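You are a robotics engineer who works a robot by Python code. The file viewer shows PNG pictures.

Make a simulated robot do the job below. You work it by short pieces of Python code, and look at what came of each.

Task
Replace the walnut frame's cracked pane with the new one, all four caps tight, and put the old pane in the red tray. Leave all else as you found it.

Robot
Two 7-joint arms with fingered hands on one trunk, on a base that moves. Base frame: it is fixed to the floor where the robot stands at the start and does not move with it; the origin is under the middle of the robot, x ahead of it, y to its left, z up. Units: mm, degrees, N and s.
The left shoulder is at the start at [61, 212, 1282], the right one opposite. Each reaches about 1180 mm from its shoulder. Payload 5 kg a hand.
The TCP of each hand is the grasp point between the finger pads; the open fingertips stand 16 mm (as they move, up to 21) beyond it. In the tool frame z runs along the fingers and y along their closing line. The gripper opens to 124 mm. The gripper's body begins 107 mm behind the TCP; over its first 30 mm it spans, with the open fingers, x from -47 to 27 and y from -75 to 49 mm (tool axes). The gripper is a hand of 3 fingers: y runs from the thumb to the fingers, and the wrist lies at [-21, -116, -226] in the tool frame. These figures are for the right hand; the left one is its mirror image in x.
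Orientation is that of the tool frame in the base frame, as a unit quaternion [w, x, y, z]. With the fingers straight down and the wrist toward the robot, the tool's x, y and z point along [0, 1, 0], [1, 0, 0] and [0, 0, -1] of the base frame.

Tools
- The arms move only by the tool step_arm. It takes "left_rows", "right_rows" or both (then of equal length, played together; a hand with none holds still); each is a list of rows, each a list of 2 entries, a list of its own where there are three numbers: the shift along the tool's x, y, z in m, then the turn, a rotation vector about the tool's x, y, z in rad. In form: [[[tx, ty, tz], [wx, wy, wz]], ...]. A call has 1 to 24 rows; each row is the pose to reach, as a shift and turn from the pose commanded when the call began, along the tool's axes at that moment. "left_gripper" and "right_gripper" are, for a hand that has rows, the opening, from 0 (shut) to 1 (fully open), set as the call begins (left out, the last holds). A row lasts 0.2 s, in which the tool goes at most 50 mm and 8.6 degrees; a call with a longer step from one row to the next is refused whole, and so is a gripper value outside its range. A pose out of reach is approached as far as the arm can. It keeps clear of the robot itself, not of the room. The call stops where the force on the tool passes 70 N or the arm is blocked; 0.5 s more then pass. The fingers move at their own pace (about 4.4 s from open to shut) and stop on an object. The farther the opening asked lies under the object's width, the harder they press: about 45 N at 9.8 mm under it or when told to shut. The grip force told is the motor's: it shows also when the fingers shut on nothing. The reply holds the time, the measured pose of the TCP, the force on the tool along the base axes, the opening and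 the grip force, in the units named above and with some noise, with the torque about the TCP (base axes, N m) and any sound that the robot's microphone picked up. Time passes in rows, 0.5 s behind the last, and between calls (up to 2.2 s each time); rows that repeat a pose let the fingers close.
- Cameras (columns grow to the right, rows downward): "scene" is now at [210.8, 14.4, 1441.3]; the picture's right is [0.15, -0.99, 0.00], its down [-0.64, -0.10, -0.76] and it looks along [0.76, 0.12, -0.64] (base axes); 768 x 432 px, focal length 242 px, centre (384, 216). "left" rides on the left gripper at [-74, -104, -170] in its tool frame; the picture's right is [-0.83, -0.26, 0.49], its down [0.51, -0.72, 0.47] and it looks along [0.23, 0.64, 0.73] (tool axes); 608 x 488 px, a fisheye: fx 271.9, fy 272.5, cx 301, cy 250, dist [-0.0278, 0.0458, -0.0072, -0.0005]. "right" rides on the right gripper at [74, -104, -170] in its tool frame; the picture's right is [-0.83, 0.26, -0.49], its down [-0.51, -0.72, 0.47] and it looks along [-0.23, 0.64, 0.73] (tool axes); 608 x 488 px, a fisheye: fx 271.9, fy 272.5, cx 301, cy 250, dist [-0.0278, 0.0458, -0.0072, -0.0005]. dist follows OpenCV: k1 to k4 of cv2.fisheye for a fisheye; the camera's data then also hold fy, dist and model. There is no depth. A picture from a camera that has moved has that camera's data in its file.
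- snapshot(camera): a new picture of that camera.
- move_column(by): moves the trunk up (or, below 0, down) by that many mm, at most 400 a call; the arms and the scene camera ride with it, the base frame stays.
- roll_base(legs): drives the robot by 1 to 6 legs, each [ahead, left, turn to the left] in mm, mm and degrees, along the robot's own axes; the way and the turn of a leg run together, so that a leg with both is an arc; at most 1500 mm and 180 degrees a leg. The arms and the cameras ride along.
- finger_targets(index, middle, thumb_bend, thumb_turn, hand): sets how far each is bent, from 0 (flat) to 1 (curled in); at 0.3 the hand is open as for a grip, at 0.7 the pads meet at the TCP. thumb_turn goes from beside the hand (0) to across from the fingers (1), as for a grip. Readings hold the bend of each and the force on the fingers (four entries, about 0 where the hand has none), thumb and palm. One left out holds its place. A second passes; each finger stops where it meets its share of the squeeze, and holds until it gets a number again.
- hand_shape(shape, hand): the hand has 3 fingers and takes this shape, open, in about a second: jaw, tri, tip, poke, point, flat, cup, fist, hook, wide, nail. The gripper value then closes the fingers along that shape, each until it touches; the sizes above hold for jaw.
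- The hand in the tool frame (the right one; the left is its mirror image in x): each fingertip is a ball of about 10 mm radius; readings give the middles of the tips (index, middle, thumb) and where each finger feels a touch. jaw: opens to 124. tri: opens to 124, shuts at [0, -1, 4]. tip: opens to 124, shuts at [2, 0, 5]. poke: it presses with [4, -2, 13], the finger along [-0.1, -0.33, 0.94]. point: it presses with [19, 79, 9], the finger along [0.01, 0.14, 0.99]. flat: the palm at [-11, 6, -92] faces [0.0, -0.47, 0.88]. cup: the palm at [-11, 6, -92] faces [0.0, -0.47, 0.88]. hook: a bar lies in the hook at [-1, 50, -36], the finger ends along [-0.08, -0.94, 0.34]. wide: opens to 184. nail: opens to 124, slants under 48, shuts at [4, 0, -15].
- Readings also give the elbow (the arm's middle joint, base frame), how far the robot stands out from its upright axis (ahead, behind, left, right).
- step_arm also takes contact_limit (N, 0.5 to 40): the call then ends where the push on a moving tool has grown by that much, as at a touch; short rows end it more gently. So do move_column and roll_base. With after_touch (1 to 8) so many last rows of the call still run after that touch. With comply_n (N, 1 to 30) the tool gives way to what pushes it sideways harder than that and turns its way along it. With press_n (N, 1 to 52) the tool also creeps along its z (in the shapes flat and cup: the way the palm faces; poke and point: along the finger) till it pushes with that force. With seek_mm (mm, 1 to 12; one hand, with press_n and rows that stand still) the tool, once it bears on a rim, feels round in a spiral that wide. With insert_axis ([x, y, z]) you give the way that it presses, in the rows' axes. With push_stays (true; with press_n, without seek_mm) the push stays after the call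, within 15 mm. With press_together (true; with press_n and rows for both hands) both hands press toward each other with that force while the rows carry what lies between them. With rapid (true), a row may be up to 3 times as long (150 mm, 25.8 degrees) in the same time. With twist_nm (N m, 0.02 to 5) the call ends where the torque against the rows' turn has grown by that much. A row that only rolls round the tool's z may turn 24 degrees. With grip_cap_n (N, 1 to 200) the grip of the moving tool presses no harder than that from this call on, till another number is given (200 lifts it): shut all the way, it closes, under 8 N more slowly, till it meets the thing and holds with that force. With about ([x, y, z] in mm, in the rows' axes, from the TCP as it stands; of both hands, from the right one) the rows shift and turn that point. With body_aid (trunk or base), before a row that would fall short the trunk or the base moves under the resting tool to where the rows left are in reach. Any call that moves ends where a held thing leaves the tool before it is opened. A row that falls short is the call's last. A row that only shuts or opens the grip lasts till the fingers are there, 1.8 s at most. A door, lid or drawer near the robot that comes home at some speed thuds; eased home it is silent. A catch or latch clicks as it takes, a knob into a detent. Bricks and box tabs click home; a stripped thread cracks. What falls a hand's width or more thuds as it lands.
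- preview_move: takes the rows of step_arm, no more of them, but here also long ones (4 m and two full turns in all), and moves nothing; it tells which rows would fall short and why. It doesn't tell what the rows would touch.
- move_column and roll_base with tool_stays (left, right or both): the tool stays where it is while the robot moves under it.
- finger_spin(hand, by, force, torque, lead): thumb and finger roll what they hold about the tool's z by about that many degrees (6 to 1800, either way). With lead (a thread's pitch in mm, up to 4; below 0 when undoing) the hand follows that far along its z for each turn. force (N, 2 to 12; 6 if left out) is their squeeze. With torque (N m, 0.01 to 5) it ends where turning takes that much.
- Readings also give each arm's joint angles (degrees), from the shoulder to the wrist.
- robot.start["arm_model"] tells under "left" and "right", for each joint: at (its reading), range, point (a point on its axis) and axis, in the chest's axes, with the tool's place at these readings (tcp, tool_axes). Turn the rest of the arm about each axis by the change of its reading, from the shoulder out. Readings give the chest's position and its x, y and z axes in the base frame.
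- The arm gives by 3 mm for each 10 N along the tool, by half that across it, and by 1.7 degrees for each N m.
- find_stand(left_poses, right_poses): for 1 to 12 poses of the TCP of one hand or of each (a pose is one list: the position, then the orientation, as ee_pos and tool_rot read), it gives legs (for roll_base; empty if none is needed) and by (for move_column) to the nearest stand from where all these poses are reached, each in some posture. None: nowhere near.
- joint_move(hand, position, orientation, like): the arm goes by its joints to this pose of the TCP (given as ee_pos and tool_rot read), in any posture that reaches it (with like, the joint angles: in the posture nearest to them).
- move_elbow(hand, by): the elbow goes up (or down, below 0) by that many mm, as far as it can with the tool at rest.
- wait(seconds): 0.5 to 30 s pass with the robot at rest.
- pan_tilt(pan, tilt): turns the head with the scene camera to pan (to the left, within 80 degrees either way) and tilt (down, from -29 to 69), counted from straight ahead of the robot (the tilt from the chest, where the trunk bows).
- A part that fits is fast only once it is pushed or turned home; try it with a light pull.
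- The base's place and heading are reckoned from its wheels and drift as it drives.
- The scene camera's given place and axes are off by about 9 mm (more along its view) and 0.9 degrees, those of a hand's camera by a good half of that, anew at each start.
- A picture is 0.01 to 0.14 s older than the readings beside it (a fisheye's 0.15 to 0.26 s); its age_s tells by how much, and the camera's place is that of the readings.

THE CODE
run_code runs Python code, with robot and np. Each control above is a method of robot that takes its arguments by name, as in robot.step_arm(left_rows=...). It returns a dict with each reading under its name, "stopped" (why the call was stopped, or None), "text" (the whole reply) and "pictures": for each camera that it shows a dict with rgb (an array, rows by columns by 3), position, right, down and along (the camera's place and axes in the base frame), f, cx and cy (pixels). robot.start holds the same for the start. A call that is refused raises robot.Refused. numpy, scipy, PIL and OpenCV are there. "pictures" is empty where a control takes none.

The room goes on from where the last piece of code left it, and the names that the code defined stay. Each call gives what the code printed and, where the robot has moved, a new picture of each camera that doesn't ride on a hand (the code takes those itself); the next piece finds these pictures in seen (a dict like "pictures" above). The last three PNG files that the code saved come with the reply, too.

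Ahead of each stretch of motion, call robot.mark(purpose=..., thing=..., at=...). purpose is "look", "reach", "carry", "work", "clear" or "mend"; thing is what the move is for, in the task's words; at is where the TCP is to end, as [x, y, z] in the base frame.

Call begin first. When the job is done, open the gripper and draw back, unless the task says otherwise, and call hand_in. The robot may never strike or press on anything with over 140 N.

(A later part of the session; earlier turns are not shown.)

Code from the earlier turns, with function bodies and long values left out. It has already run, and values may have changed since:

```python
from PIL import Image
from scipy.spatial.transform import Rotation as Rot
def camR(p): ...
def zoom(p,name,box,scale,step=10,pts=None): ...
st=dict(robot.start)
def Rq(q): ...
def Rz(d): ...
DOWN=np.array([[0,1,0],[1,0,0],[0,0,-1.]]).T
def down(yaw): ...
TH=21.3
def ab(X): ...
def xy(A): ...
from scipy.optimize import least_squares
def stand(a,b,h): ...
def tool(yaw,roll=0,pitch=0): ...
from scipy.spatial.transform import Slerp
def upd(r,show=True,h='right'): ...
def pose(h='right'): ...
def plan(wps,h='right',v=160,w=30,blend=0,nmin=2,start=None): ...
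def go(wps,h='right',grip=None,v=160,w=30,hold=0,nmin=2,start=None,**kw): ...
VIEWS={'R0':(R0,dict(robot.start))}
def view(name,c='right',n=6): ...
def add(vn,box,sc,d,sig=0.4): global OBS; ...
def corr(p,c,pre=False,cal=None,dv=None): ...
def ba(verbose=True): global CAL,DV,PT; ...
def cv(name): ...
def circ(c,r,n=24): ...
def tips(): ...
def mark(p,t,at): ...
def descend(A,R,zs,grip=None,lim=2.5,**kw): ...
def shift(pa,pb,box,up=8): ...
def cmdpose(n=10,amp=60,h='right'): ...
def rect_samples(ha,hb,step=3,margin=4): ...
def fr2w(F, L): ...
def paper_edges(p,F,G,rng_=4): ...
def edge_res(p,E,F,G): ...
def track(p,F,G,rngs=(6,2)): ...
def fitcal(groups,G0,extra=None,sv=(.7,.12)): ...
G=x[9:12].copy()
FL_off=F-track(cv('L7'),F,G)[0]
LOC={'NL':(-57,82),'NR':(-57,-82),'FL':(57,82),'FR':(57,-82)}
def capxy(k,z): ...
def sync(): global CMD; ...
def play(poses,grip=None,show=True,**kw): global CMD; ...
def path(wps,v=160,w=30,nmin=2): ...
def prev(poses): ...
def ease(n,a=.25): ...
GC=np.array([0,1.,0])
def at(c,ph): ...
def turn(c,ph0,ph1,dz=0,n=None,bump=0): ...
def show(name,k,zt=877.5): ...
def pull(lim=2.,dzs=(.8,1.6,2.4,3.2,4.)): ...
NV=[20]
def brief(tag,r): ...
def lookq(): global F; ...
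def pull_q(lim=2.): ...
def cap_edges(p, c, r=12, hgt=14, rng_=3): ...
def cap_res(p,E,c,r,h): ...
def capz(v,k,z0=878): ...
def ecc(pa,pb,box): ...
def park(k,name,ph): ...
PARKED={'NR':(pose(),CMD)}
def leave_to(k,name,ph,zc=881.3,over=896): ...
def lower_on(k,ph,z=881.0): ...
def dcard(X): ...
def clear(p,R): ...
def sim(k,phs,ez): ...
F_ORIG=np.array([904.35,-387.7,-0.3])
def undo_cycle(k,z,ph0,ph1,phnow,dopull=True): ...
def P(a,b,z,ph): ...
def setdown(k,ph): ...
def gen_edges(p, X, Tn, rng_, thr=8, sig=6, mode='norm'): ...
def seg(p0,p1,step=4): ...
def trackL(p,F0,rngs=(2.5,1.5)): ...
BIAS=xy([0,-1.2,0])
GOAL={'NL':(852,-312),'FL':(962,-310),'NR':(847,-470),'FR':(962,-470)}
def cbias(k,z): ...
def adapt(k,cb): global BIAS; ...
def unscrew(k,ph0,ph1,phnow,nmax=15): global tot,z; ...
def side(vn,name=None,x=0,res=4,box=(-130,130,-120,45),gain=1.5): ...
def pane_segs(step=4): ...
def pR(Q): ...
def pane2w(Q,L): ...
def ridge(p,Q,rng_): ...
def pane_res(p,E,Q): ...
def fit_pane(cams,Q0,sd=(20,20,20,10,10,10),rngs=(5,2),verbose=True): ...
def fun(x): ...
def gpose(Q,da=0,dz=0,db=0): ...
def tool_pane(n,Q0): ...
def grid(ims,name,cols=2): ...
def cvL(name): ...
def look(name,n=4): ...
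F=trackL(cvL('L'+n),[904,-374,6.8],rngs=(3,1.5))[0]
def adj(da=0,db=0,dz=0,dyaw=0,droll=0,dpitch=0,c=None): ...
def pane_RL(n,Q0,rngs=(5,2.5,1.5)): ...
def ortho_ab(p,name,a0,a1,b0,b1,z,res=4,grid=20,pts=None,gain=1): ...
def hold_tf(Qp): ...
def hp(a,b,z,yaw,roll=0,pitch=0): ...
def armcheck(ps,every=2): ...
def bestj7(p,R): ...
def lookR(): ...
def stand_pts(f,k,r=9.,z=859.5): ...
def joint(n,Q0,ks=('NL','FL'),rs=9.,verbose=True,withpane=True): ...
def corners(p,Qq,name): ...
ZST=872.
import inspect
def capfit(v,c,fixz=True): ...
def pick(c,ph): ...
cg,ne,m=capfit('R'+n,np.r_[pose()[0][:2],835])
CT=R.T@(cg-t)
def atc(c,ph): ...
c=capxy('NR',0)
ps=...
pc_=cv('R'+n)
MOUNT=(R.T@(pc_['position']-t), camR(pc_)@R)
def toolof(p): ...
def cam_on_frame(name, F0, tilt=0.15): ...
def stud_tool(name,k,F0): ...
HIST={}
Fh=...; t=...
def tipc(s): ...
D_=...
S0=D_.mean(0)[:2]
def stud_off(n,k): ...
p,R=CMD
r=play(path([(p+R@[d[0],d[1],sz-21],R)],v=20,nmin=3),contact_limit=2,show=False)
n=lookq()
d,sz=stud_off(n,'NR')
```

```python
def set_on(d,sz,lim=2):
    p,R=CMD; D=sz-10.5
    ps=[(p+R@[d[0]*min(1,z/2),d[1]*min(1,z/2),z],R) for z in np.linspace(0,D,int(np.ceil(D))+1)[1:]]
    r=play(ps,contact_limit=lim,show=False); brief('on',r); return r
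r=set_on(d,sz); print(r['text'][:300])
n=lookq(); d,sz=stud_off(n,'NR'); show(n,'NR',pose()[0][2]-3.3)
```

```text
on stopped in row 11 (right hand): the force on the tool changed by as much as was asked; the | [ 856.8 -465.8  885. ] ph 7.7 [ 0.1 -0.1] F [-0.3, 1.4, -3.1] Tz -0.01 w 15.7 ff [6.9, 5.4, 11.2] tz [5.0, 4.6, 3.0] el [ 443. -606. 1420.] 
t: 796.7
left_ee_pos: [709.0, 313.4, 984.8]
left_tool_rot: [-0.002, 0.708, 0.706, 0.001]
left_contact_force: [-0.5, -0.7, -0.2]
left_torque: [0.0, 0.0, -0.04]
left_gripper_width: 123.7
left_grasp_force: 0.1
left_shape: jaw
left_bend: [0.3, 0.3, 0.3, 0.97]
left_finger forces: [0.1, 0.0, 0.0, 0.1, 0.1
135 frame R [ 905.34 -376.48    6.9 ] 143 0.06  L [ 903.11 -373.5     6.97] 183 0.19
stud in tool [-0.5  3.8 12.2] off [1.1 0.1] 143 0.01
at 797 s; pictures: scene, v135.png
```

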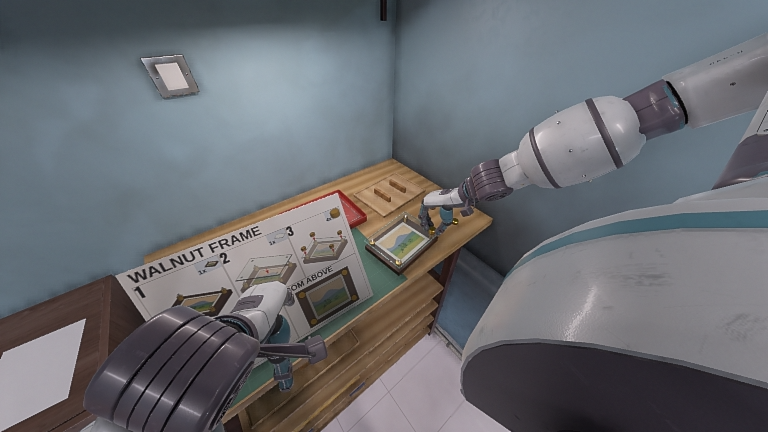

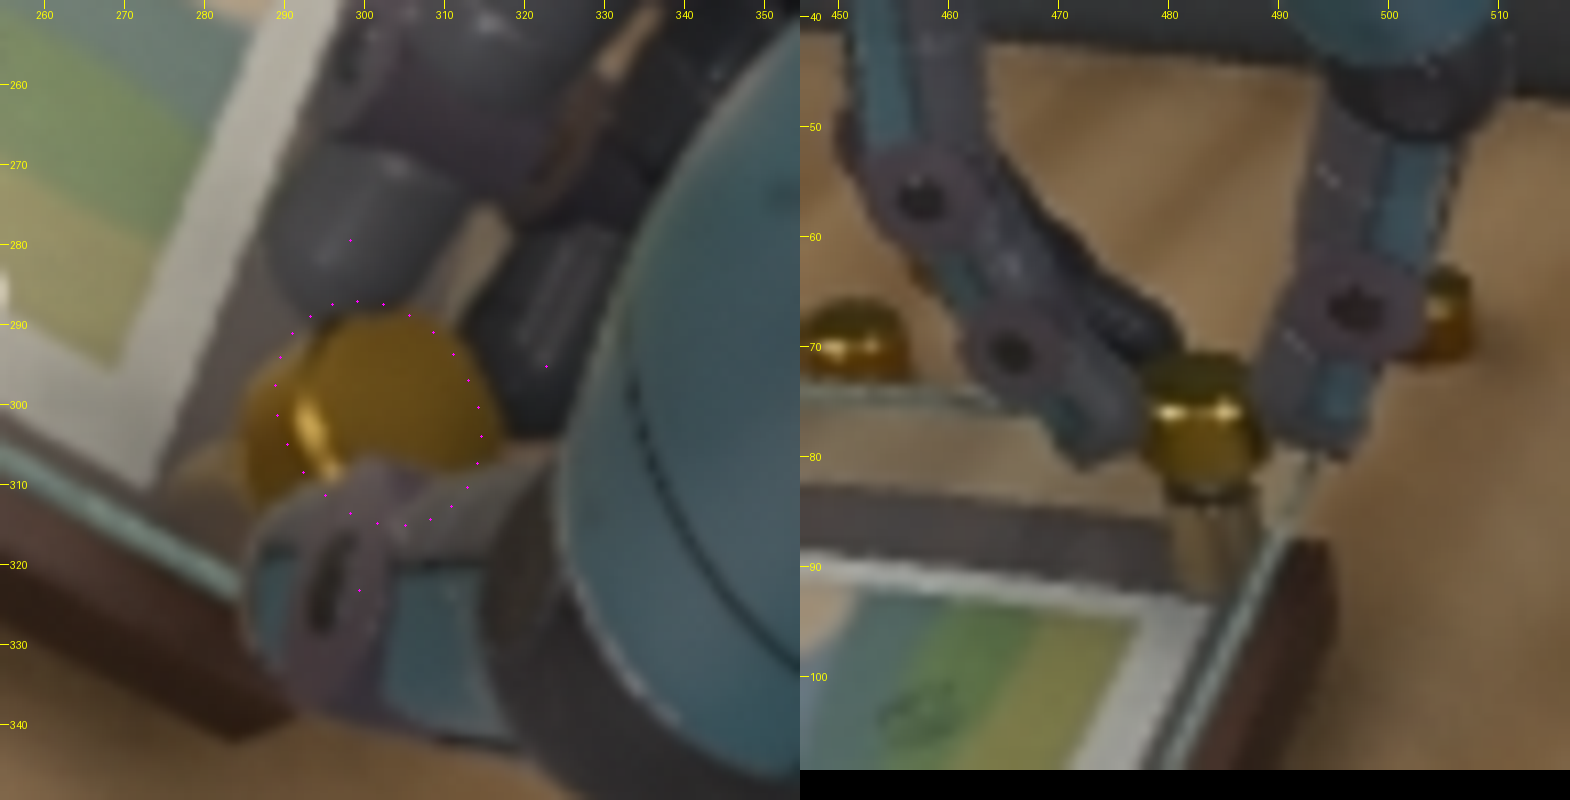

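```python
for nm,h in HIST.items():
    s=VIEWS['R'+nm][1]; t=np.array(s['right_ee_pos']);R=Rq(s['right_tool_rot'])
    if int(nm)%1==0 and (int(nm)>=27 and int(nm)<=41 or 54<=int(nm)<=67 or int(nm)>=70):
        print(nm,h[0],round(h[1]),(ab(t+R@GC)-ab(fr2w(h[3],[*LOC[h[0]],0]))).round(1),s['right_gripper_width'],np.round(s['right_joint angles']))
print(ab(CMD[0]+CMD[1]@GC)-ab(capxy('NR',0)),np.round(st['right_joint angles']),ab(BIAS),GOAL,FL_off)
```

```text
27 NR 10 [  1.4  -2.6 882.1] 15.6 [  55.  112.  -74.  122. -132.   14. -132.]
28 NR -105 [  2.4  -3.7 882.9] 29.8 [  80.   90.  -80.  122. -122.  102.  -30.]
29 NR 10 [  1.3  -3.  882.4] 15.5 [  56.  112.  -74.  122. -132.   14. -132.]
30 NR -105 [  2.1  -3.  882.8] 31.3 [  81.   90.  -81.  123. -122.  102.  -30.]
31 NR 10 [  0.7  -2.9 883.2] 18.2 [  58.  112.  -76.  122. -131.   14. -134.]
32 NR -109 [  1.8  -1.9 883.3] 30.9 [  80.   89.  -80.  121. -119.  104.  -27.]
33 NR 13 [  2.1  -3.1 883. ] 16.8 [  52.  112.  -72.  121. -124.   11. -142.]
34 NR -110 [  2.8  -3.4 882.5] 31.5 [  83.   89.  -83.  121. -119.  104.  -26.]
35 NR 12 [  0.2  -3.4 884.5] 16.3 [  57.  112.  -75.  122. -125.   13. -140.]
36 NR -110 [  2.1  -2.4 882.8] 29.4 [  84.   89.  -84.  121. -119.  104.  -26.]
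37 NR 12 [  0.9  -3.7 885.1] 16.1 [  57.  112.  -75.  121. -122.   13. -144.]
38 NR 12 [  1.4  -3.4 884.8] 15.9 [  57.  112.  -75.  121. -122.   13. -144.]
39 NR -115 [  3.2  -4.3 884.7] 29.4 [  84.   88.  -83.  119. -116.  106.  -23.]
40 NR 10 [ -0.1  -3.3 885.5] 13.1 [  62.  112.  -78.  122. -125.   16. -140.]
41 NR -115 [  0.9  -2.2 884.7] 28.7 [  83.   88.  -82.  119. -116.  106.  -24.]
54 FR 8 [ -0.   -2.4 883.1] 16.3 [  73.   98.  -77.  110. -113.   29. -151.]
55 FR -112 [  0.4  -3.1 884. ] 30.3 [  82.   76.  -74.  103. -120.  109.  -33.]
56 FR 8 [  1.8  -3.4 883.3] 15.5 [  73.   98.  -76.  110. -113.   28. -152.]
58 FR 8 [ -0.1  -3.6 883.3] 16.3 [  75.   98.  -78.  110. -112.   28. -152.]
59 FR -112 [  1.4  -2.6 883.9] 29.2 [  82.   76.  -74.  103. -120.  109.  -33.]
60 FR 8 [  0.7  -3.5 883.5] 14.3 [  74.   98.  -77.  110. -113.   29. -152.]
61 FR -112 [  2.6  -3.1 883.8] 30.6 [  82.   76.  -74.  103. -120.  109.  -33.]
62 FR 8 [  1.4  -3.3 882.9] 16.7 [  73.   98.  -77.  110. -113.   29. -152.]
63 FR -112 [  0.6  -4.3 884.3] 30.8 [  82.   76.  -75.  103. -120.  109.  -33.]
64 FR 8 [  0.8  -2.6 884.4] 16.7 [  74.   98.  -77.  110. -112.   29. -153.]
65 FR -112 [  2.   -2.  884.3] 29.4 [  82.   76.  -74.  103. -120.  109.  -33.]
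66 FR 8 [  1.1  -3.5 885.3] 15.5 [  74.   98.  -77.  110. -112.   29. -152.]
67 FR -112 [  1.6  -3.2 886. ] 28.8 [  80.   75.  -72.  103. -121.  110.  -33.]
70 FL 77 [  1.8  -5.3 880.8] 13.7 [ -23.  140.  -16.  105. -142.  -36. -142.]
71 FL -13 [  0.9  -4.3 881.7] 31.3 [ -21.  102.   14.  128. -146.   54.  -87.]
74 FL 90 [  1.6  -5.2 882.3] 14.5 [ -25.  141.  -14.  101. -150.  -44. -144.]
76 FL 90 [  1.4  -5.2 883.5] 13.6 [ -25.  142.  -14.  102. -149.  -44. -144.]
77 FL 90 [  1.1  -5.  884. ] 16.5 [ -26.  142.  -14.  101. -150.  -44. -144.]
78 FL 90 [  1.1  -4.8 882.7] 16.6 [ -25.  141.  -14.  102. -151.  -43. -143.]
79 FL 90 [  2.   -4.5 884.6] 15.4 [ -24.  138.  -11.  102. -157.  -42. -138.]
82 FL 90 [  0.2  -5.5 884.8] 15.7 [ -24.  139.  -13.  102. -154.  -42. -140.]
83 FL 90 [  0.2  -4.5 885.1] 15.0 [ -24.  141.  -14.  102. -152.  -42. -142.]
87 NL -58 [ -1.2  -1.  896.4] 32.4 [  36.   83.  -37.  142. -145.  102.  -57.]
88 NL 35 [ -1.3  -4.4 880.3] 16.8 [  24.  111.  -44.  131. -143.   11. -131.]
89 NL 38 [ -0.9  -3.7 881.6] 18.7 [  22.  112.  -42.  131. -139.    9. -136.]
90 NL 30 [  0.2  -3.2 881.7] 15.4 [  35.  107.  -51.  133. -141.   18. -131.]
91 NL 30 [  0.8  -2.7 881.4] 17.1 [  36.  107.  -52.  133. -140.   18. -132.]
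92 NL 30 [  1.2  -3.3 881. ] 16.1 [  38.  106.  -54.  133. -140.   19. -133.]
93 NL 30 [  1.3  -3.1 882.2] 15.8 [  41.  106.  -56.  133. -138.   19. -136.]
94 NL 30 [  1.3  -3.  880.9] 13.3 [  40.  106.  -55.  133. -137.   19. -136.]
95 NL 30 [  0.9  -2.5 881.9] 16.8 [  42.  106.  -56.  133. -137.   20. -137.]
96 NL 30 [  1.6  -4.2 882.5] 17.4 [  45.  105.  -58.  133. -135.   20. -139.]
97 NL 30 [ -0.2  -4.5 882.5] 19.2 [  46.  105.  -59.  133. -136.   21. -138.]
98 NL 30 [  0.9  -5.  882.2] 16.9 [  47.  104.  -60.  133. -134.   22. -140.]
99 NL 30 [  1.3  -2.7 881.4] 16.4 [  48.  104.  -61.  134. -135.   22. -139.]
100 NL 30 [  1.2  -2.6 885.2] 14.3 [  49.  104.  -62.  134. -133.   22. -141.]
101 NL 30 [  1.2  -3.8 884.4] 15.8 [  50.  104.  -63.  133. -132.   22. -142.]
102 NL 30 [  1.4  -3.3 884.5] 17.5 [  52.  104.  -64.  133. -132.   23. -142.]
103 NL 30 [  2.1  -2.2 890.7] 16.5 [  53.  104.  -64.  134. -131.   24. -143.]
[  0.62  -4.23 885.59] [  51.  112.  -70.  123. -142.   14. -119.] [ 0.94 -1.99  0.  ] {'NL': (852, -312), 'FL': (962, -310), 'NR': (847, -470), 'FR': (962, -470)} [-1.98  2.32  0.02]
at 797 s; pictures: none, as the robot has not moved
```

```python
B0={'NR':xy([1.1,-3.6,0]),'FR':xy([.8,-3.2,0]),'FL':xy([1.3,-5.,0]),'NL':xy([1.4,-4.2,0])}
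BIAS=np.zeros(3)
GOAL={k:tuple(ab(fr2w(np.array([902.5,-385,0.]),[*LOC[k],0]))[:2]) for k in LOC}; print(GOAL)
def cbias(k,z): return capxy(k,z)+B0[k]+BIAS
def adapt(k,cb):
    global BIAS
    c=capxy(k,0); d=xy([*GOAL[k],0])-c; n=np.linalg.norm(d); want=d/max(n,1e-6)*min(.4,.1*n)
    BIAS=BIAS-.3*((c-cb)-want); n=np.linalg.norm(BIAS)
    if n>1.5: BIAS*=1.5/n
def do_cycle(k,z,ph0,ph1,phnow,tw=.12):
    c=cbias(k,z)
    if phnow is not None:
        r=play([CMD]+turn(c,phnow,ph0,n=int(np.ceil(abs(phnow-ph0)/6.2)),bump=1.5),grip=30/124,show=False)
        if r['stopped']: brief('back',r); return 'stop'
        r=play([CMD]*2+turn(c,ph0,ph1,dz=(ph1-ph0)/360*1.2),grip=0,twist_nm=tw,show=False)
    else:
        c0=CMD[0]+CMD[1]@GC; ps=turn(c,ph0,ph1,dz=(ph1-ph0)/360*1.2)
        ps=[(p+(c0-c)*max(0,1-(i+1)/8),R) for i,(p,R) in enumerate(ps)]
        r=play(ps,twist_nm=tw,show=False)
    brief('turn',r)
    if r['stopped']: print(r['stopped']); lookq(); return 'stop'
    lookq(); return 'on'
mark('work','near right cap',capxy('NR',881.3))
tot=0; z0=CMD[0][2]; print(z0)
res=do_cycle('NR',z0-.2,8,-112,None); tot+=120; print(res,capz('R'+str(NV[0]),'NR',881))
if res=='on':
    res=do_cycle('NR',884.6,8,-112,-112); tot+=120; print(res,capz('R'+str(NV[0]),'NR',881))
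n=str(NV[0]); show(n,'NR',881)
```

```text
{'NL': (np.float64(845.5000000000001), np.float64(-303.0)), 'NR': (np.float64(845.5000000000001), np.float64(-467.00000000000006)), 'FL': (np.float64(959.5), np.float64(-303.00000000000006)), 'FR': (np.float64(959.5000000000002), np.float64(-467.0000000000001))}
885.5963273774005
  turn - | [ 859.1 -464.3  885. ] ph -112.0 [-0.   0.2] F [-0.1, -1.2, -0.1] Tz 0.05 w 15.7 ff [7.4, 6.0, 10.9] tz [4.4, 4.3, 2.9] el [ 549. -609. 1254.] 
136 frame R [ 904.87 -377.88    6.13] 124 0.08  L [ 902.81 -373.86    6.86] 185 0.19
on [879.36   0.08  11.89  13.63 872.54  49.  ]
  turn - | [ 856.7 -465.9  884.5] ph -111.9 [0.3 0.3] F [0.2, -0.5, -0.1] Tz 0.07 w 16.7 ff [7.0, 7.4, 11.0] tz [4.6, 4.2, 2.4] el [ 550. -611. 1256.] 
137 frame R [ 904.21 -379.31    6.12] 122 0.18  L [ 902.71 -373.86    6.86] 183 0.2
on [878.92   0.18  11.92  13.61 872.11  47.  ]
at 813 s; pictures: scene, v137.png
```

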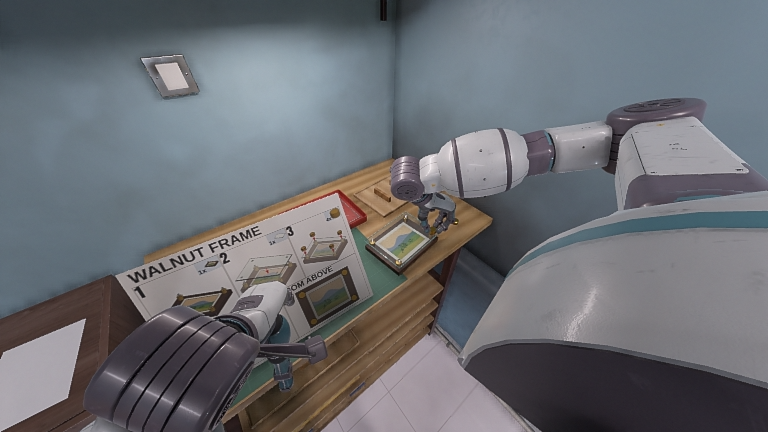

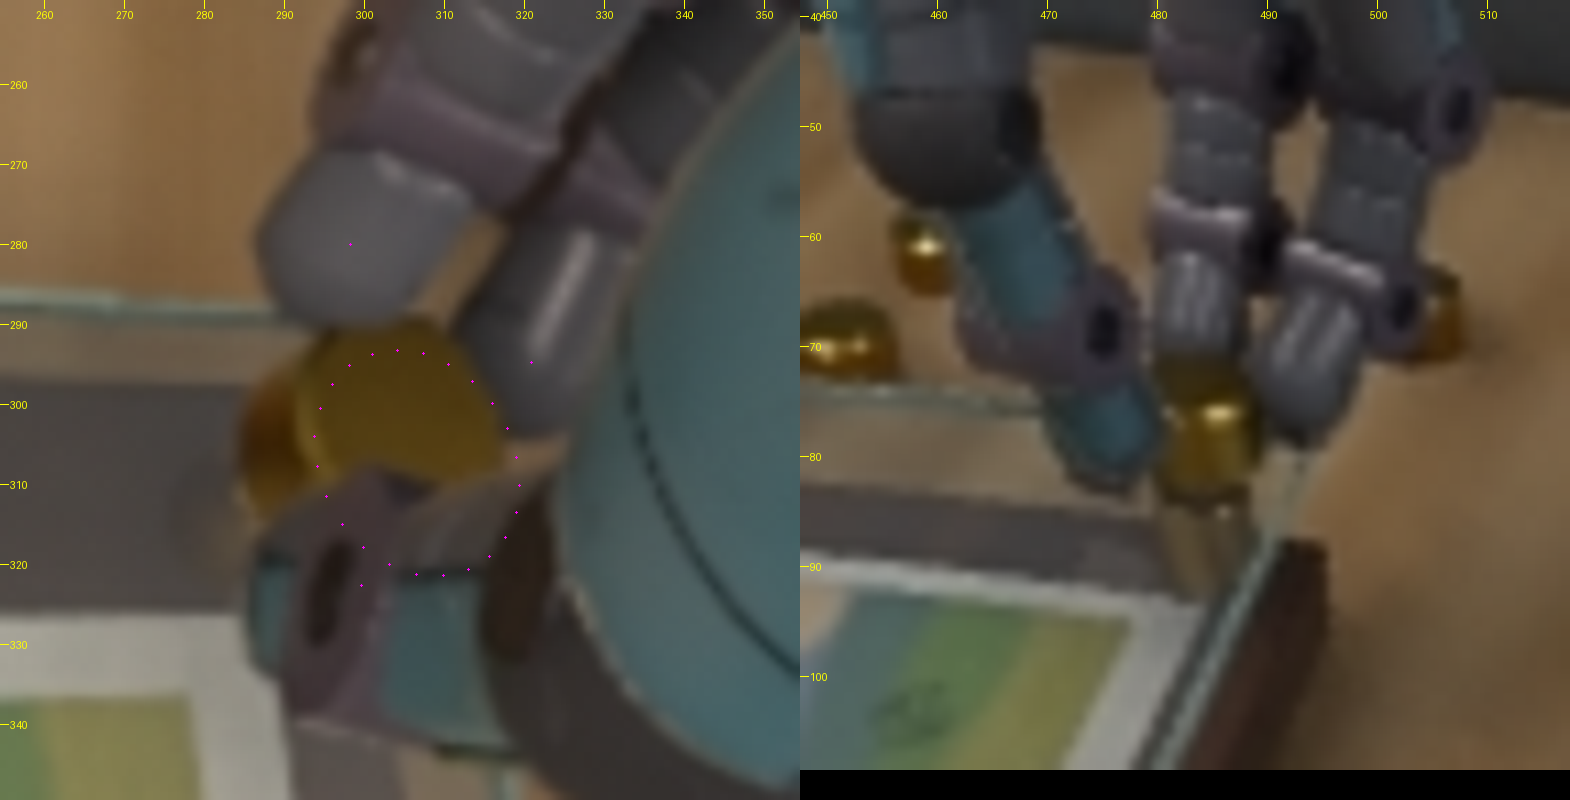

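```python
r=pull_q(); brief('pull',r); n=lookq(); stud_off(n,'NR')
```

```text
pull stopped in row 3 (right hand): the force on the tool changed by as much as was asked; the  | [ 856.8 -466.1  884.6] ph -111.8 [0.3 0.3] F [-0.1, 0.5, 0.1] Tz 0.02 w 16.7 ff [6.6, 7.4, 11.1] tz [3.9, 4.6, 3.1] el [ 550. -611. 1256.] 
138 frame R [ 903.29 -378.9     6.76] 122 0.19  L [ 902.74 -373.78    6.91] 183 0.19
stud in tool [-0.8  3.4 12. ] off [0.4 0.1] 123 0.09
at 814 s; pictures: scene
```

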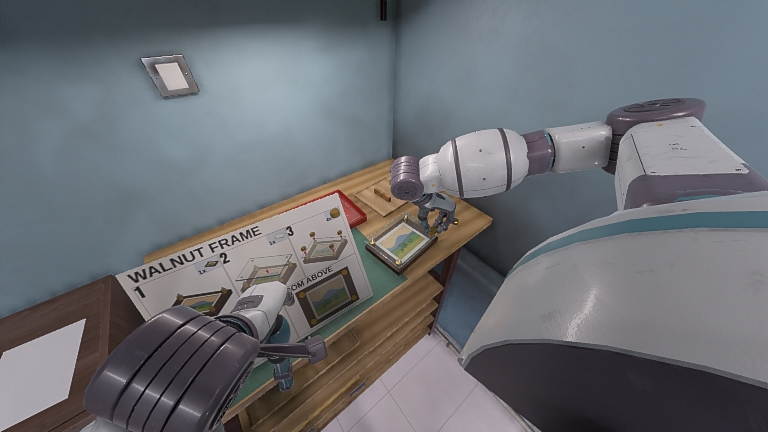

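```python
def screw(k,ph0,ph1,nmax=15,tw=.12):
    global tot
    for i in range(nmax):
        z=885.0-min(4.,tot/360)*.9; Fb=F.copy(); cb=capxy(k,0)
        if min(clear(*at(cbias(k,882),p_))['cam'] for p_ in np.linspace(ph0,ph1,7))<55: print('near card'); return 'card'
        res=do_cycle(k,z,ph0,ph1,ph1,tw)
        if res=='on': tot+=ph0-ph1; adapt(k,cb)
        try: cz=capz('R'+str(NV[0]),k,z-4.5)[0]
        except Exception: cz=None
        print('==',tot,res,'cap',ab(capxy(k,0))[:2],'bias',ab(BIAS)[:2],'capz',cz)
        if res!='on' or np.abs(F-Fb).max()>2.5 or abs(st['right_torque'][2])>.12 or st['right_gripper_width']<10 or ab(st['right_elbow'])[1]<-645: break
    return res
res=screw('NR',8,-112,nmax=6)
```

```text
turn - | [ 856.5 -465.   884.7] ph -112.0 [0.1 0.3] F [0.1, -0.5, 0.1] Tz 0.03 w 14.4 ff [5.4, 6.2, 8.2] tz [4.6, 4.3, 3.4] el [ 552. -611. 1254.] 
139 frame R [ 904.61 -378.36    5.99] 122 0.19  L [ 902.77 -373.99    6.9 ] 184 0.18
== 360 on cap [ 856.02 -462.24] bias [-0.11  0.01] capz 878.7
  turn - | [ 857.6 -464.8  884.9] ph -111.9 [-0.   0.1] F [-0.4, 0.3, 1.6] Tz 0.03 w 13.7 ff [7.5, 4.7, 11.7] tz [5.2, 4.0, 4.8] el [ 552. -610. 1253.] 
140 frame R [ 906.87 -379.35    5.  ] 123 0.08  L [ 902.81 -374.07    6.91] 184 0.2
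== 480 on cap [ 856.09 -462.33] bias [-0.24 -0.01] capz 879.14
  turn - | [ 857.6 -466.   884.2] ph -112.0 [-0.2  0.3] F [1.3, 0.4, -0.5] Tz -0.02 w 16.9 ff [6.9, 4.7, 9.8] tz [4.6, 3.6, 3.2] el [ 553. -612. 1255.] 
141 frame R [ 904.69 -376.35    5.51] 122 0.2  L [ 902.71 -374.26    6.88] 184 0.2
== 600 on cap [ 855.94 -462.49] bias [-0.3  -0.01] capz 877.58
  turn - | [ 857.2 -464.8  881.6] ph -111.9 [-0.1  0.2] F [0.6, 0.7, 0.7] Tz 0.05 w 16.6 ff [6.7, 3.5, 10.3] tz [4.5, 4.0, 3.0] el [ 551. -613. 1254.] 
142 frame R [ 904.74 -379.44    5.59] 122 0.16  L [ 902.64 -374.31    6.94] 183 0.2
== 720 on cap [ 855.96 -462.59] bias [-0.42 -0.03] capz 877.81
  turn - | [ 856.8 -464.   883.3] ph -111.9 [-0.1  0.3] F [1.4, -0.3, -0.5] Tz 0.05 w 16.4 ff [6.5, 3.1, 6.9] tz [4.6, 4.0, 3.3] el [ 555. -609. 1258.] 
143 frame R [ 903.24 -378.83    6.37] 122 0.22  L [ 902.63 -374.33    6.87] 183 0.19
== 840 on cap [ 855.85 -462.56] bias [-0.5  -0.09] capz 877.32
  turn - | [ 856.  -465.9  881.9] ph -112.2 [-0.2  0.3] F [0.8, -0.4, -0.6] Tz 0.07 w 15.6 ff [6.8, 3.7, 6.9] tz [4.7, 4.0, 3.8] el [ 551. -608. 1258.] 
144 frame R [ 904.11 -380.39    5.85] 122 0.11  L [ 901.74 -375.44    6.64] 184 0.17
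== 960 on cap [ 854.6  -463.48] bias [-0.23  0.15] capz 878.13
at 882 s; pictures: scene
```

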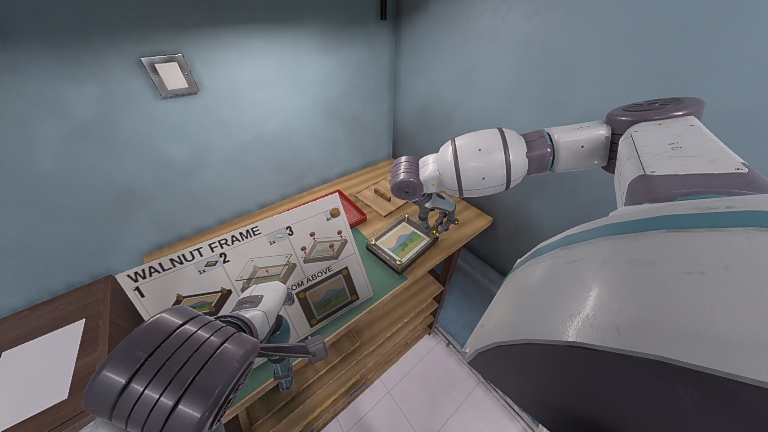

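```python
res=screw('NR',8,-112,nmax=5); n=str(NV[0]); show(n,'NR',876.5)
```

```text
turn - | [ 854.8 -466.8  882. ] ph -112.0 [-0.   0.1] F [0.2, 0.1, -0.2] Tz 0.05 w 15.1 ff [6.0, 4.3, 8.2] tz [4.2, 5.1, 3.1] el [ 554. -611. 1258.] 
145 frame R [ 902.71 -381.02    5.85] 121 0.07  L [ 901.05 -376.15    6.16] 181 0.2
== 1080 on cap [ 853.18 -463.79] bias [0.08 0.19] capz 877.1
  turn - | [ 855.  -466.2  882.2] ph -112.1 [-0.1  0.2] F [1.1, -0.3, -0.8] Tz 0.02 w 15.1 ff [8.1, 4.9, 10.6] tz [4.6, 4.5, 3.7] el [ 555. -610. 1260.] 
146 frame R [ 901.28 -380.3     5.73] 121 0.19  L [ 900.79 -376.33    5.98] 183 0.2
== 1200 on cap [ 852.65 -463.82] bias [0.13 0.15] capz 876.27
  turn - | [ 854.2 -466.   880.7] ph -112.1 [-0.1  0.2] F [0.1, 0.5, -0.8] Tz 0.02 w 15.3 ff [7.6, 6.0, 10.9] tz [4.9, 4.8, 3.2] el [ 553. -608. 1258.] 
147 frame R [ 901.57 -381.32    4.98] 119 0.17  L [ 900.17 -376.99    5.8 ] 183 0.19
== 1320 on cap [ 851.74 -464.32] bias [0.29 0.26] capz 875.17
  turn - | [ 853.8 -467.   880.9] ph -112.0 [-0.   0.1] F [0.5, -0.6, -0.2] Tz 0.02 w 15.5 ff [4.3, 4.0, 7.0] tz [5.0, 5.3, 3.3] el [ 553. -610. 1261.] 
148 frame R [ 901.41 -381.37    4.89] 119 0.18  L [ 900.01 -377.16    5.71] 182 0.19
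== 1440 on cap [ 851.44 -464.42] bias [0.27 0.24] capz 875.43
  turn stopped in row 23 (right hand): the torque grew by the amount asked; the commanded pose is | [ 853.8 -467.5  880.2] ph -108.8 [-0.  -0.1] F [0.6, 0.2, -0.3] Tz 0.12 w 17.6 ff [7.5, 6.9, 10.4] tz [4.1, 4.7, 2.8] el [ 547. -614. 1262.] 
stopped in row 23 (right hand): the torque grew by the amount asked; the commanded pose is now the measured one
149 frame R [ 900.22 -380.35    5.27] 121 0.16  L [ 899.57 -377.97    5.34] 181 0.2
== 1440 stop cap [ 850.45 -464.92] bias [0.27 0.24] capz 875.67
at 939 s; pictures: scene, v149.png
```

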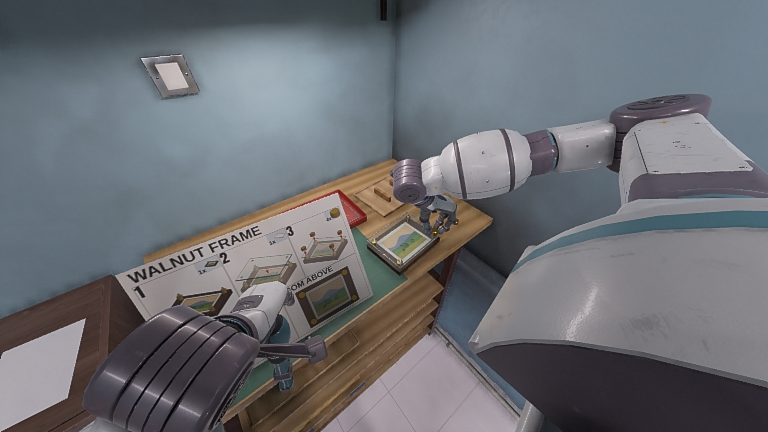

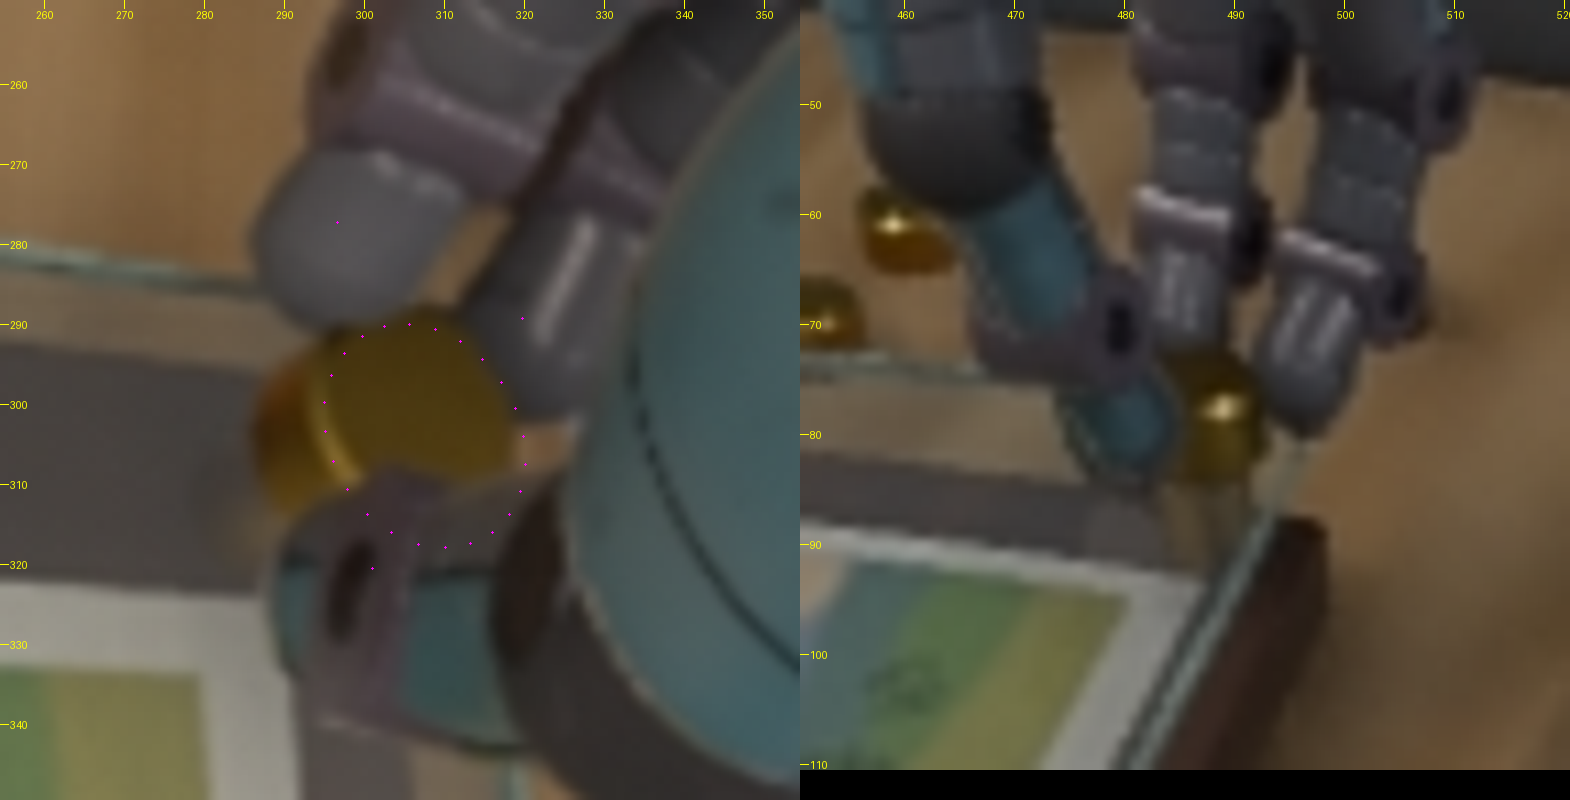

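```python
print([ (j['range']) for j in robot.start['arm_model']['right']['joints']] if 'joints' in robot.start['arm_model']['right'] else robot.start['arm_model']['right'])
print(st['right_joint angles'], st["right joints allow a turn about the tool's z of"], st['right_torque'], st['right_fingertips'])
c=CMD[0]+CMD[1]@GC
def phof(R): return Rot.from_matrix(R@DOWN.T).as_euler('ZXY',degrees=True)[0]-TH
ph=phof(CMD[1]); print(ph, prev(turn(c,ph,ph-25,n=10)))
for nm in ['R%d'%i for i in range(8,24)]:
    if nm in VIEWS: s=VIEWS[nm][1]; print(nm,s['t'],s['right_torque'],round(phof(Rq(s['right_tool_rot']))),s['right_gripper_width'])
```

```text
{'at': [75.7, 52.61, -40.9, 118.7, -131.12, 91.02, -133.08], 'range': [[-66.0, 170.0], [-23.0, 147.0], [-147.0, 147.0], [2.0, 144.0], [-164.0, 164.0], [-115.0, 115.0], [-172.0, 172.0]], 'point': [[20.0, -128.0, 0.0], [20.0, -211.7, 0.0], [104.4, -325.8, -21.5], [326.3, -577.6, -50.1], [402.4, -492.6, 40.7], [499.5, -273.3, 221.3], [547.3, -273.3, 194.1]], 'axis': [[0.0, -1.0, 0.0], [-0.247, 0.0, -0.969], [0.5884, -0.7946, -0.15], [-0.4202, -0.4589, 0.7828], [0.3234, 0.7303, 0.6017], [-0.3623, 0.683, -0.6342], [0.8682, -0.0001, -0.4961]], 'slides': [False, False, False, False, False, False, False], 'tcp': [695.0, -251.9, 59.9], 'tool_axes': [[0.0001, 1.0, -0.0001], [0.9188, 0.0, 0.3948], [0.3948, -0.0001, -0.9188]]}
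[85.7, 88.5, -86.0, 121.2, -119.8, 103.7, -26.5] [220.0, -120.0] [-0.01, 0.0, 0.12] [[12.8, 15.8, 3.7], [-11.3, 18.1, 4.9], [-2.4, -18.2, 3.1]]
-109.06301697262481 every row is in reach
R8 56.4 [-0.02, -0.04, 0.01] -90 33.7
R9 58.1 [-0.02, 0.0, -0.01] -90 18.0
R10 62.4 [0.0, 0.04, -0.02] 10 16.8
R11 63.5 [-0.02, 0.02, -0.03] 10 16.8
R21 76.1 [-0.02, -0.01, 0.01] 20 15.8
R22 81.6 [-0.02, 0.01, -0.03] -105 30.7
R23 88.3 [0.05, 0.0, 0.0] 10 15.2
at 939 s; pictures: scene
```

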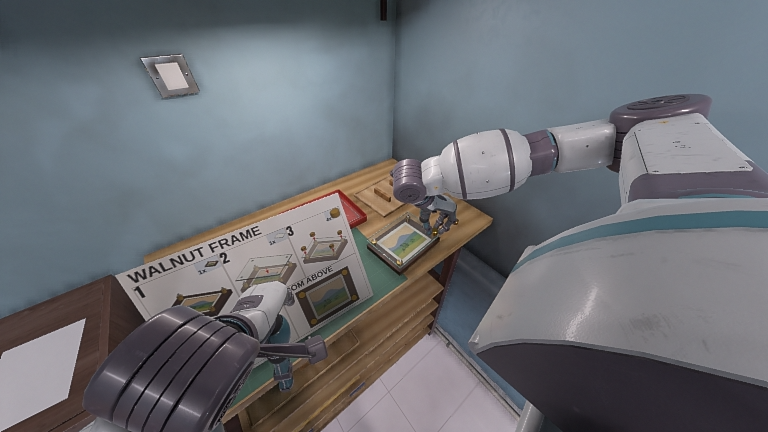

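```python
def snug(deg,tw,n=None):
    c=CMD[0]+CMD[1]@GC; R0=CMD[1]; n=n or int(np.ceil(deg/1.8))
    ps=[(c-Rz(-deg*s)@R0@GC,Rz(-deg*s)@R0) for s in np.arange(1,n+1)/n]
    r=play(ps,twist_nm=tw,show=False); brief('snug',r); print(st['right_torque'],st['right_fingertips'],[l for l in r['text'].split('\n') if 'sound' in l or 'heard' in l]); return r
print(clear(*at(c,-125)))
r=snug(14,.10); n=lookq(); print(st['right_joint angles'])
```

```text
{'cam': 223, 'camback': 215, 'wr7': 165, 'wr6': 171, 'body': 274, 'knuck': 312}
  snug - | [ 853.5 -466.4  880.5] ph -122.6 [0.1 0. ] F [2.3, -0.5, 0.7] Tz 0.11 w 15.8 ff [6.1, 8.4, 9.4] tz [4.1, 5.3, 3.5] el [ 563. -607. 1255.] 
[0.0, 0.01, 0.11] [[11.7, 15.4, 3.5], [-12.9, 18.8, 4.8], [1.0, -17.9, 3.0]] []
150 frame R [ 900.83 -381.39    3.85] 111 0.16  L [ 899.09 -377.71    4.76] 182 0.18
[85.6, 86.5, -84.4, 117.3, -112.1, 107.0, -15.7]
at 941 s; pictures: scene
```

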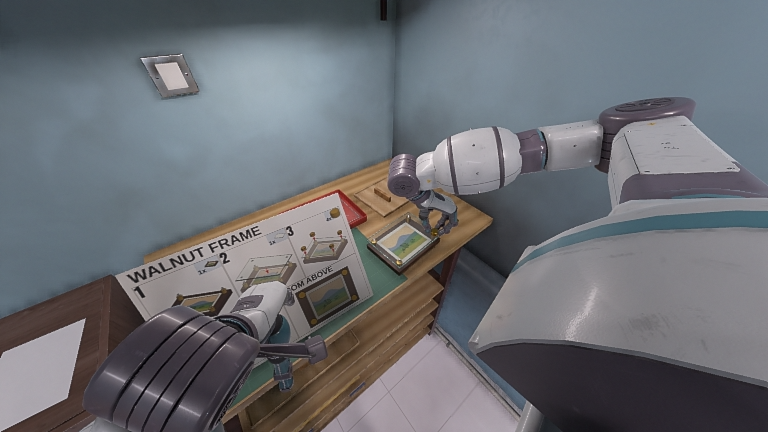

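```python
r=robot.snapshot(camera='right'); print([k for k in r if 'right' in k])
def meanT(n=12):
    rs=[robot.snapshot(camera='right') for i in range(n)]
    T=np.array([list(r['right_torque'])+list(r['right_contact_force']) for r in rs]); return T.mean(0).round(3),T.std(0).round(3)
np.set_printoptions(precision=3)
if 'right_torque' in r: print(meanT())
ims=[]
for nm in ('147','148','149','150'):
    p=VIEWS['R'+nm][0]; ims.append(Image.fromarray(np.clip(p['rgb'][275:325,275:330]*2.,0,255).astype(np.uint8)).resize((660,600),Image.LANCZOS))
grid(ims,'a.png',2)
```

```text
[]
at 941 s; pictures: a.png
```

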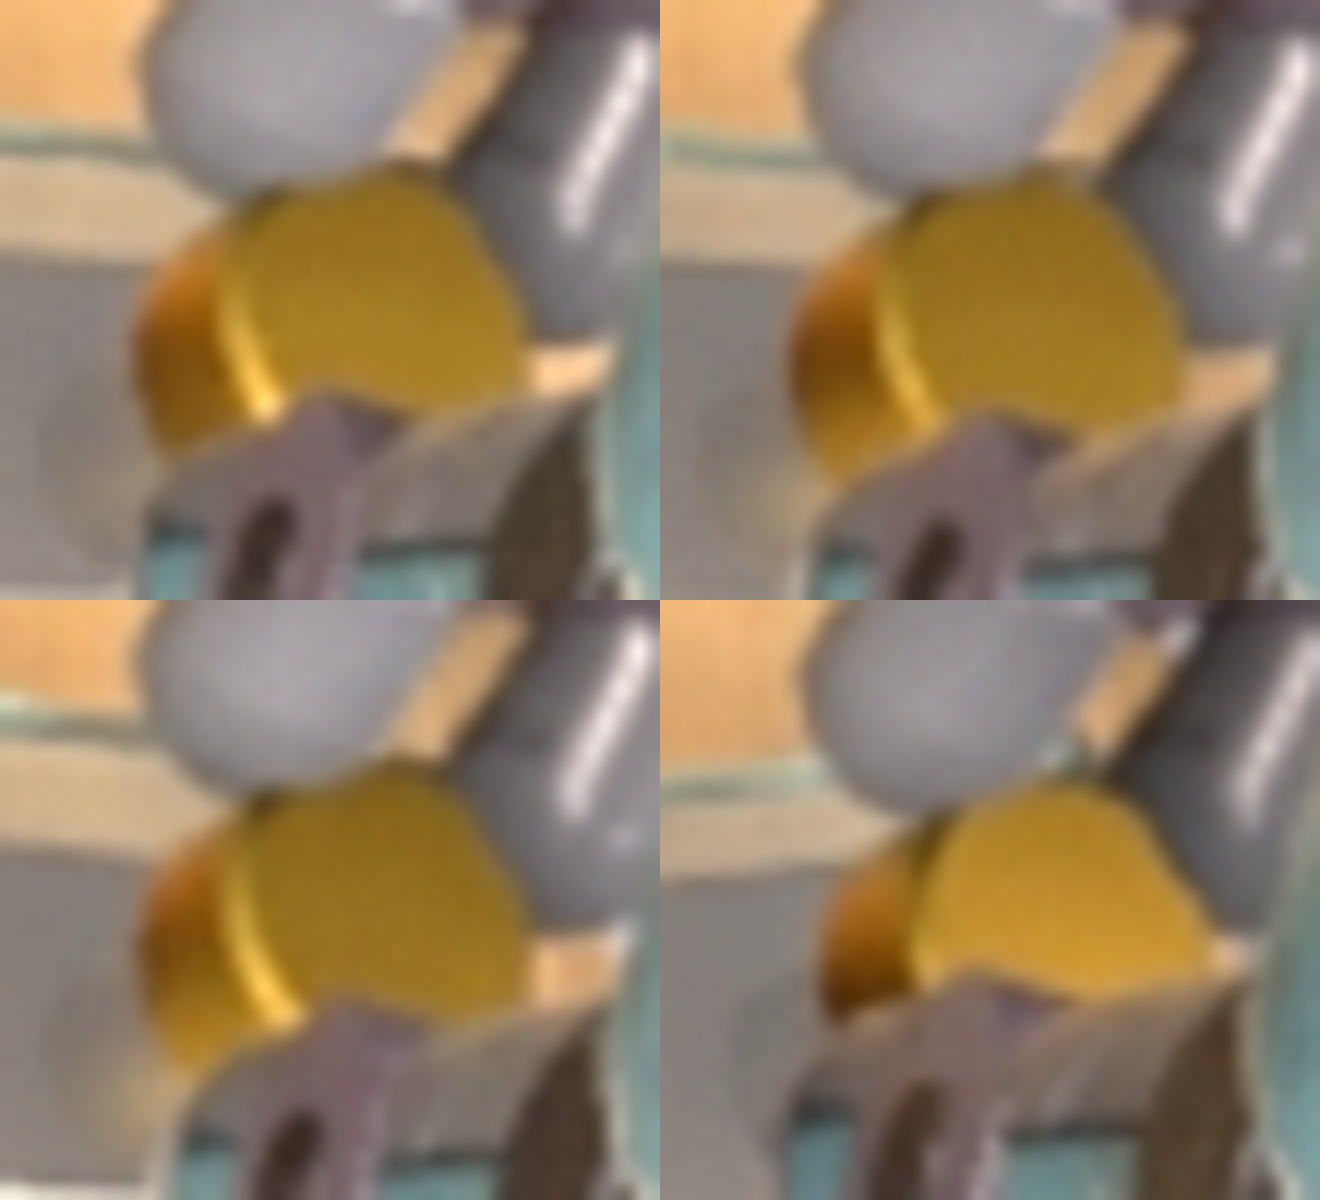

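```python
np.set_printoptions(precision=2)
def back(k,ph0,z=880.9):
    c=cbias(k,z); phnow=phof(CMD[1])
    r=play([CMD]+turn(c,phnow,ph0,n=int(max(4,np.ceil(abs(phnow-ph0)/6.2))),bump=1.5),grip=30/124,show=False)
    if r['stopped']: brief('back',r)
    return r,c
r,c=back('NR',8)
if not r['stopped']:
    r=play([CMD]*3+turn(c,8,-22,n=14),grip=0,grip_cap_n=20,twist_nm=.22,show=False); brief('final',r); print(st['right_torque'],st['right_fingertips'])
n=lookq()
```

```text
final - | [ 849.8 -465.8  880.5] ph -21.1 [-0.  -0.3] F [-0.8, 3.1, -0.6] Tz 0.19 w 14.2 ff [10.6, 13.7, 18.6] tz [4.1, 5.2, 3.5] el [ 408. -620. 1350.] 
[0.01, 0.01, 0.19] [[12.2, 13.1, 3.7], [-11.8, 16.1, 4.4], [3.1, -18.5, 3.2]]
151 frame R [ 901.6  -384.64    2.87] 158 0.1  L [ 900.11 -379.93    2.98] 185 0.18
at 953 s; pictures: scene
```

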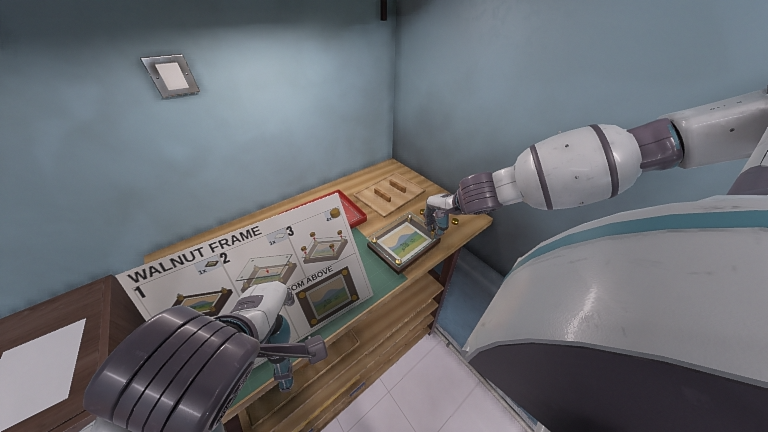

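```python
NAME={'NR':'near right','FR':'far right','FL':'far left','NL':'near left'}
def to_parked(kfrom,k,ph):
    p,R=CMD; a,b=ab(PARKED[k][0][0])[:2]; pe,Re=P(a,b,866,ph); Rm=Slerp([0,1],Rot.from_matrix([R,Re]))
    mark('clear',NAME[kfrom]+' cap',p+[0,0,24])
    r=play([CMD]*2+path([(p+[0,0,24],R)],v=70),grip=35/124,grip_cap_n=12,show=False); brief('off',r)
    if r['stopped']: return None
    mark('reach',NAME[k]+' cap',xy([a,b,838]))
    mid=lambda s,z:(np.r_[(p+(pe-p)*s)[:2],z],Rm(s).as_matrix())
    L=np.linalg.norm((pe-p)[:2])
    ps=path([mid(25/L,914),mid(1-25/L,905),(pe,Re)],v=150,w=33); print(len(ps),prev(ps))
    r=play(ps,show=False); brief('over',r)
    n=lookR(); n=str(NV[0])
    c,ne,m=capfit('R'+n,xy([a,b,835])); print(ab(c),ne,m)
    zoom(cv('R'+n),'a.png',(245,250,385,390),5,pts=tips()+circ(c,12)); return c
c=to_parked('NR','FR',-10)
```

```text
  off - | [ 849.7 -465.8  904.8] ph -21.5 [ 0.1 -0.4] F [0.4, 0.0, -0.4] Tz -0.01 w 36.1 ff [0.0, 0.0, 0.0] tz [] el [ 395. -622. 1358.] 
8 every row is in reach
  over - | [ 975.5 -549.7  866.9] ph -9.9 [ 0.1 -0.2] F [1.0, -0.4, 0.4] Tz -0.01 w 36.1 ff [0.1, 0.0, 0.1] tz [] el [ 482. -625. 1315.] 
[ 975.93 -550.71  835.  ] 60 0.17
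at 958 s; pictures: scene, a.png
```

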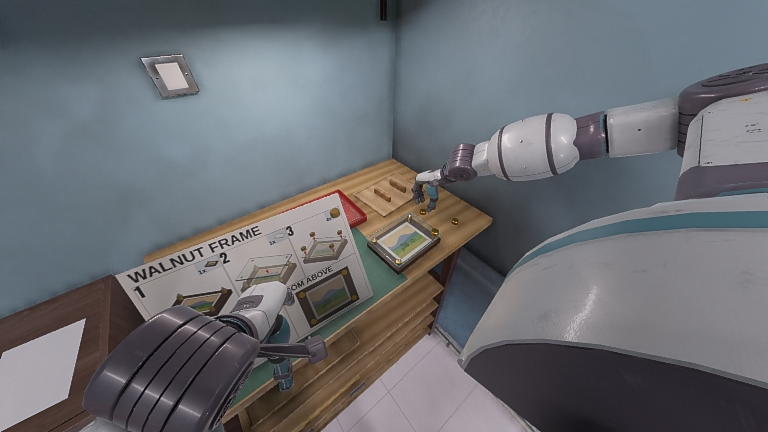

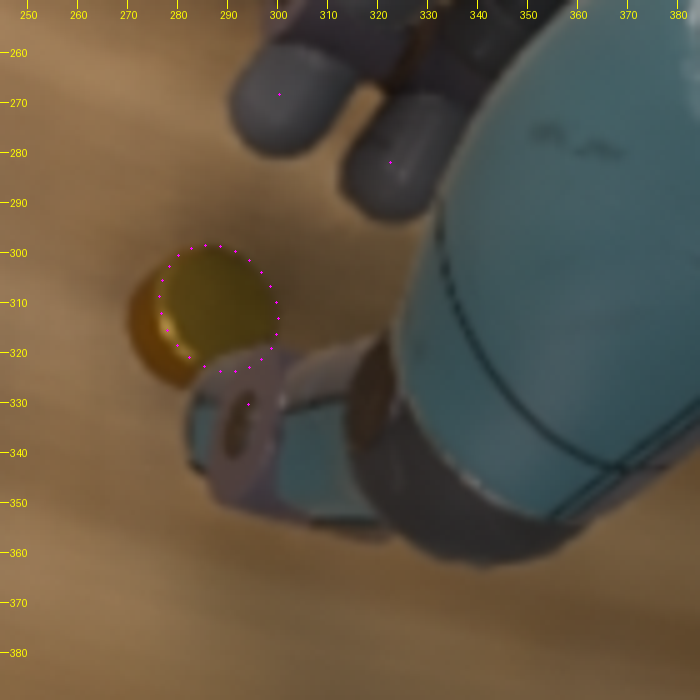

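```python
r=pick(c,-10)
def held(r):
    tz=[t[2] for t in r.get('right_touch',[]) if t]; return len(tz)==3 and 12<st['right_gripper_width']<20
def carry_cap(k,ph,via=912):
    mark('carry',NAME[k]+' cap',capxy(k,885))
    p,R=CMD; pe,Re=at(capxy(k,899)+B0[k],ph); Rm=Slerp([0,1],Rot.from_matrix([R,Re])); L=np.linalg.norm((pe-p)[:2])
    mid=lambda s,z:(np.r_[(p+(pe-p)*s)[:2],z],Rm(s).as_matrix())
    ps=path([(p+[0,0,35],R),mid(22/L,via-4),mid(1-14/L,via-2),(pe,Re)],v=120,w=33); print(len(ps),prev(ps),min(clear(*q)['cam'] for q in ps))
    r=play(ps,show=False); brief('over',r); return r
n=lookq()
cg,ne,m=capfit('R'+n,np.r_[pose()[0][:2],835]); t,R=pose(); print(ab(cg),ne,m,R.T@(cg-t))
if held(r):
    r=carry_cap('FR',8); n=lookq(); d,sz=stud_off(n,'FR')
zoom(cv('R'+n),'a.png',(255,250,355,350),8,pts=tips())
```

```text
down - | [ 976.2 -550.1  837.5] ph -9.9 [ 0.1 -0.2] F [0.0, 0.9, -0.6] Tz 0.01 w 29.0 ff [0.0, 0.0, 0.0] tz [] el [ 491. -623. 1306.] 
  grip - | [ 976.3 -550.   837.6] ph -9.9 [ 0.1 -0.2] F [0.3, -0.07, 0.32] Tz -0.02 w 16.6 ff [3.8, 4.6, 7.2] tz [5.2, 4.0, 4.0] el [ 491. -623. 1306.] 
[[11.5, 15.6, 4.9], [-12.2, 18.4, 4.9], [0.6, -19.6, 4.3]] [[8.1, 9.4, 5.2], [-9.4, 10.4, 4.0], [0.9, -12.6, 4.0]]
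153 frame R [ 901.5  -384.32    2.86] 101 0.11  L [ 900.19 -380.08    2.99] 187 0.19
[ 974.57 -550.96  835.  ] 36 0.39 [-1.23 -1.55  2.59]
9 every row is in reach 225
  over - | [ 961.2 -460.3  898.5] ph 8.3 [ 0.2 -0.1] F [0.1, 0.8, -0.1] Tz 0.04 w 16.7 ff [4.3, 5.1, 8.8] tz [4.8, 4.6, 3.3] el [ 471. -623. 1324.] 
154 frame R [ 901.07 -383.18    3.02] 159 0.09  L [ 900.02 -380.21    2.9 ] 185 0.11
stud in tool [-2.   3.3 26.2] off [-0.3 -0.3] 159 0.09
at 964 s; pictures: scene, a.png
```

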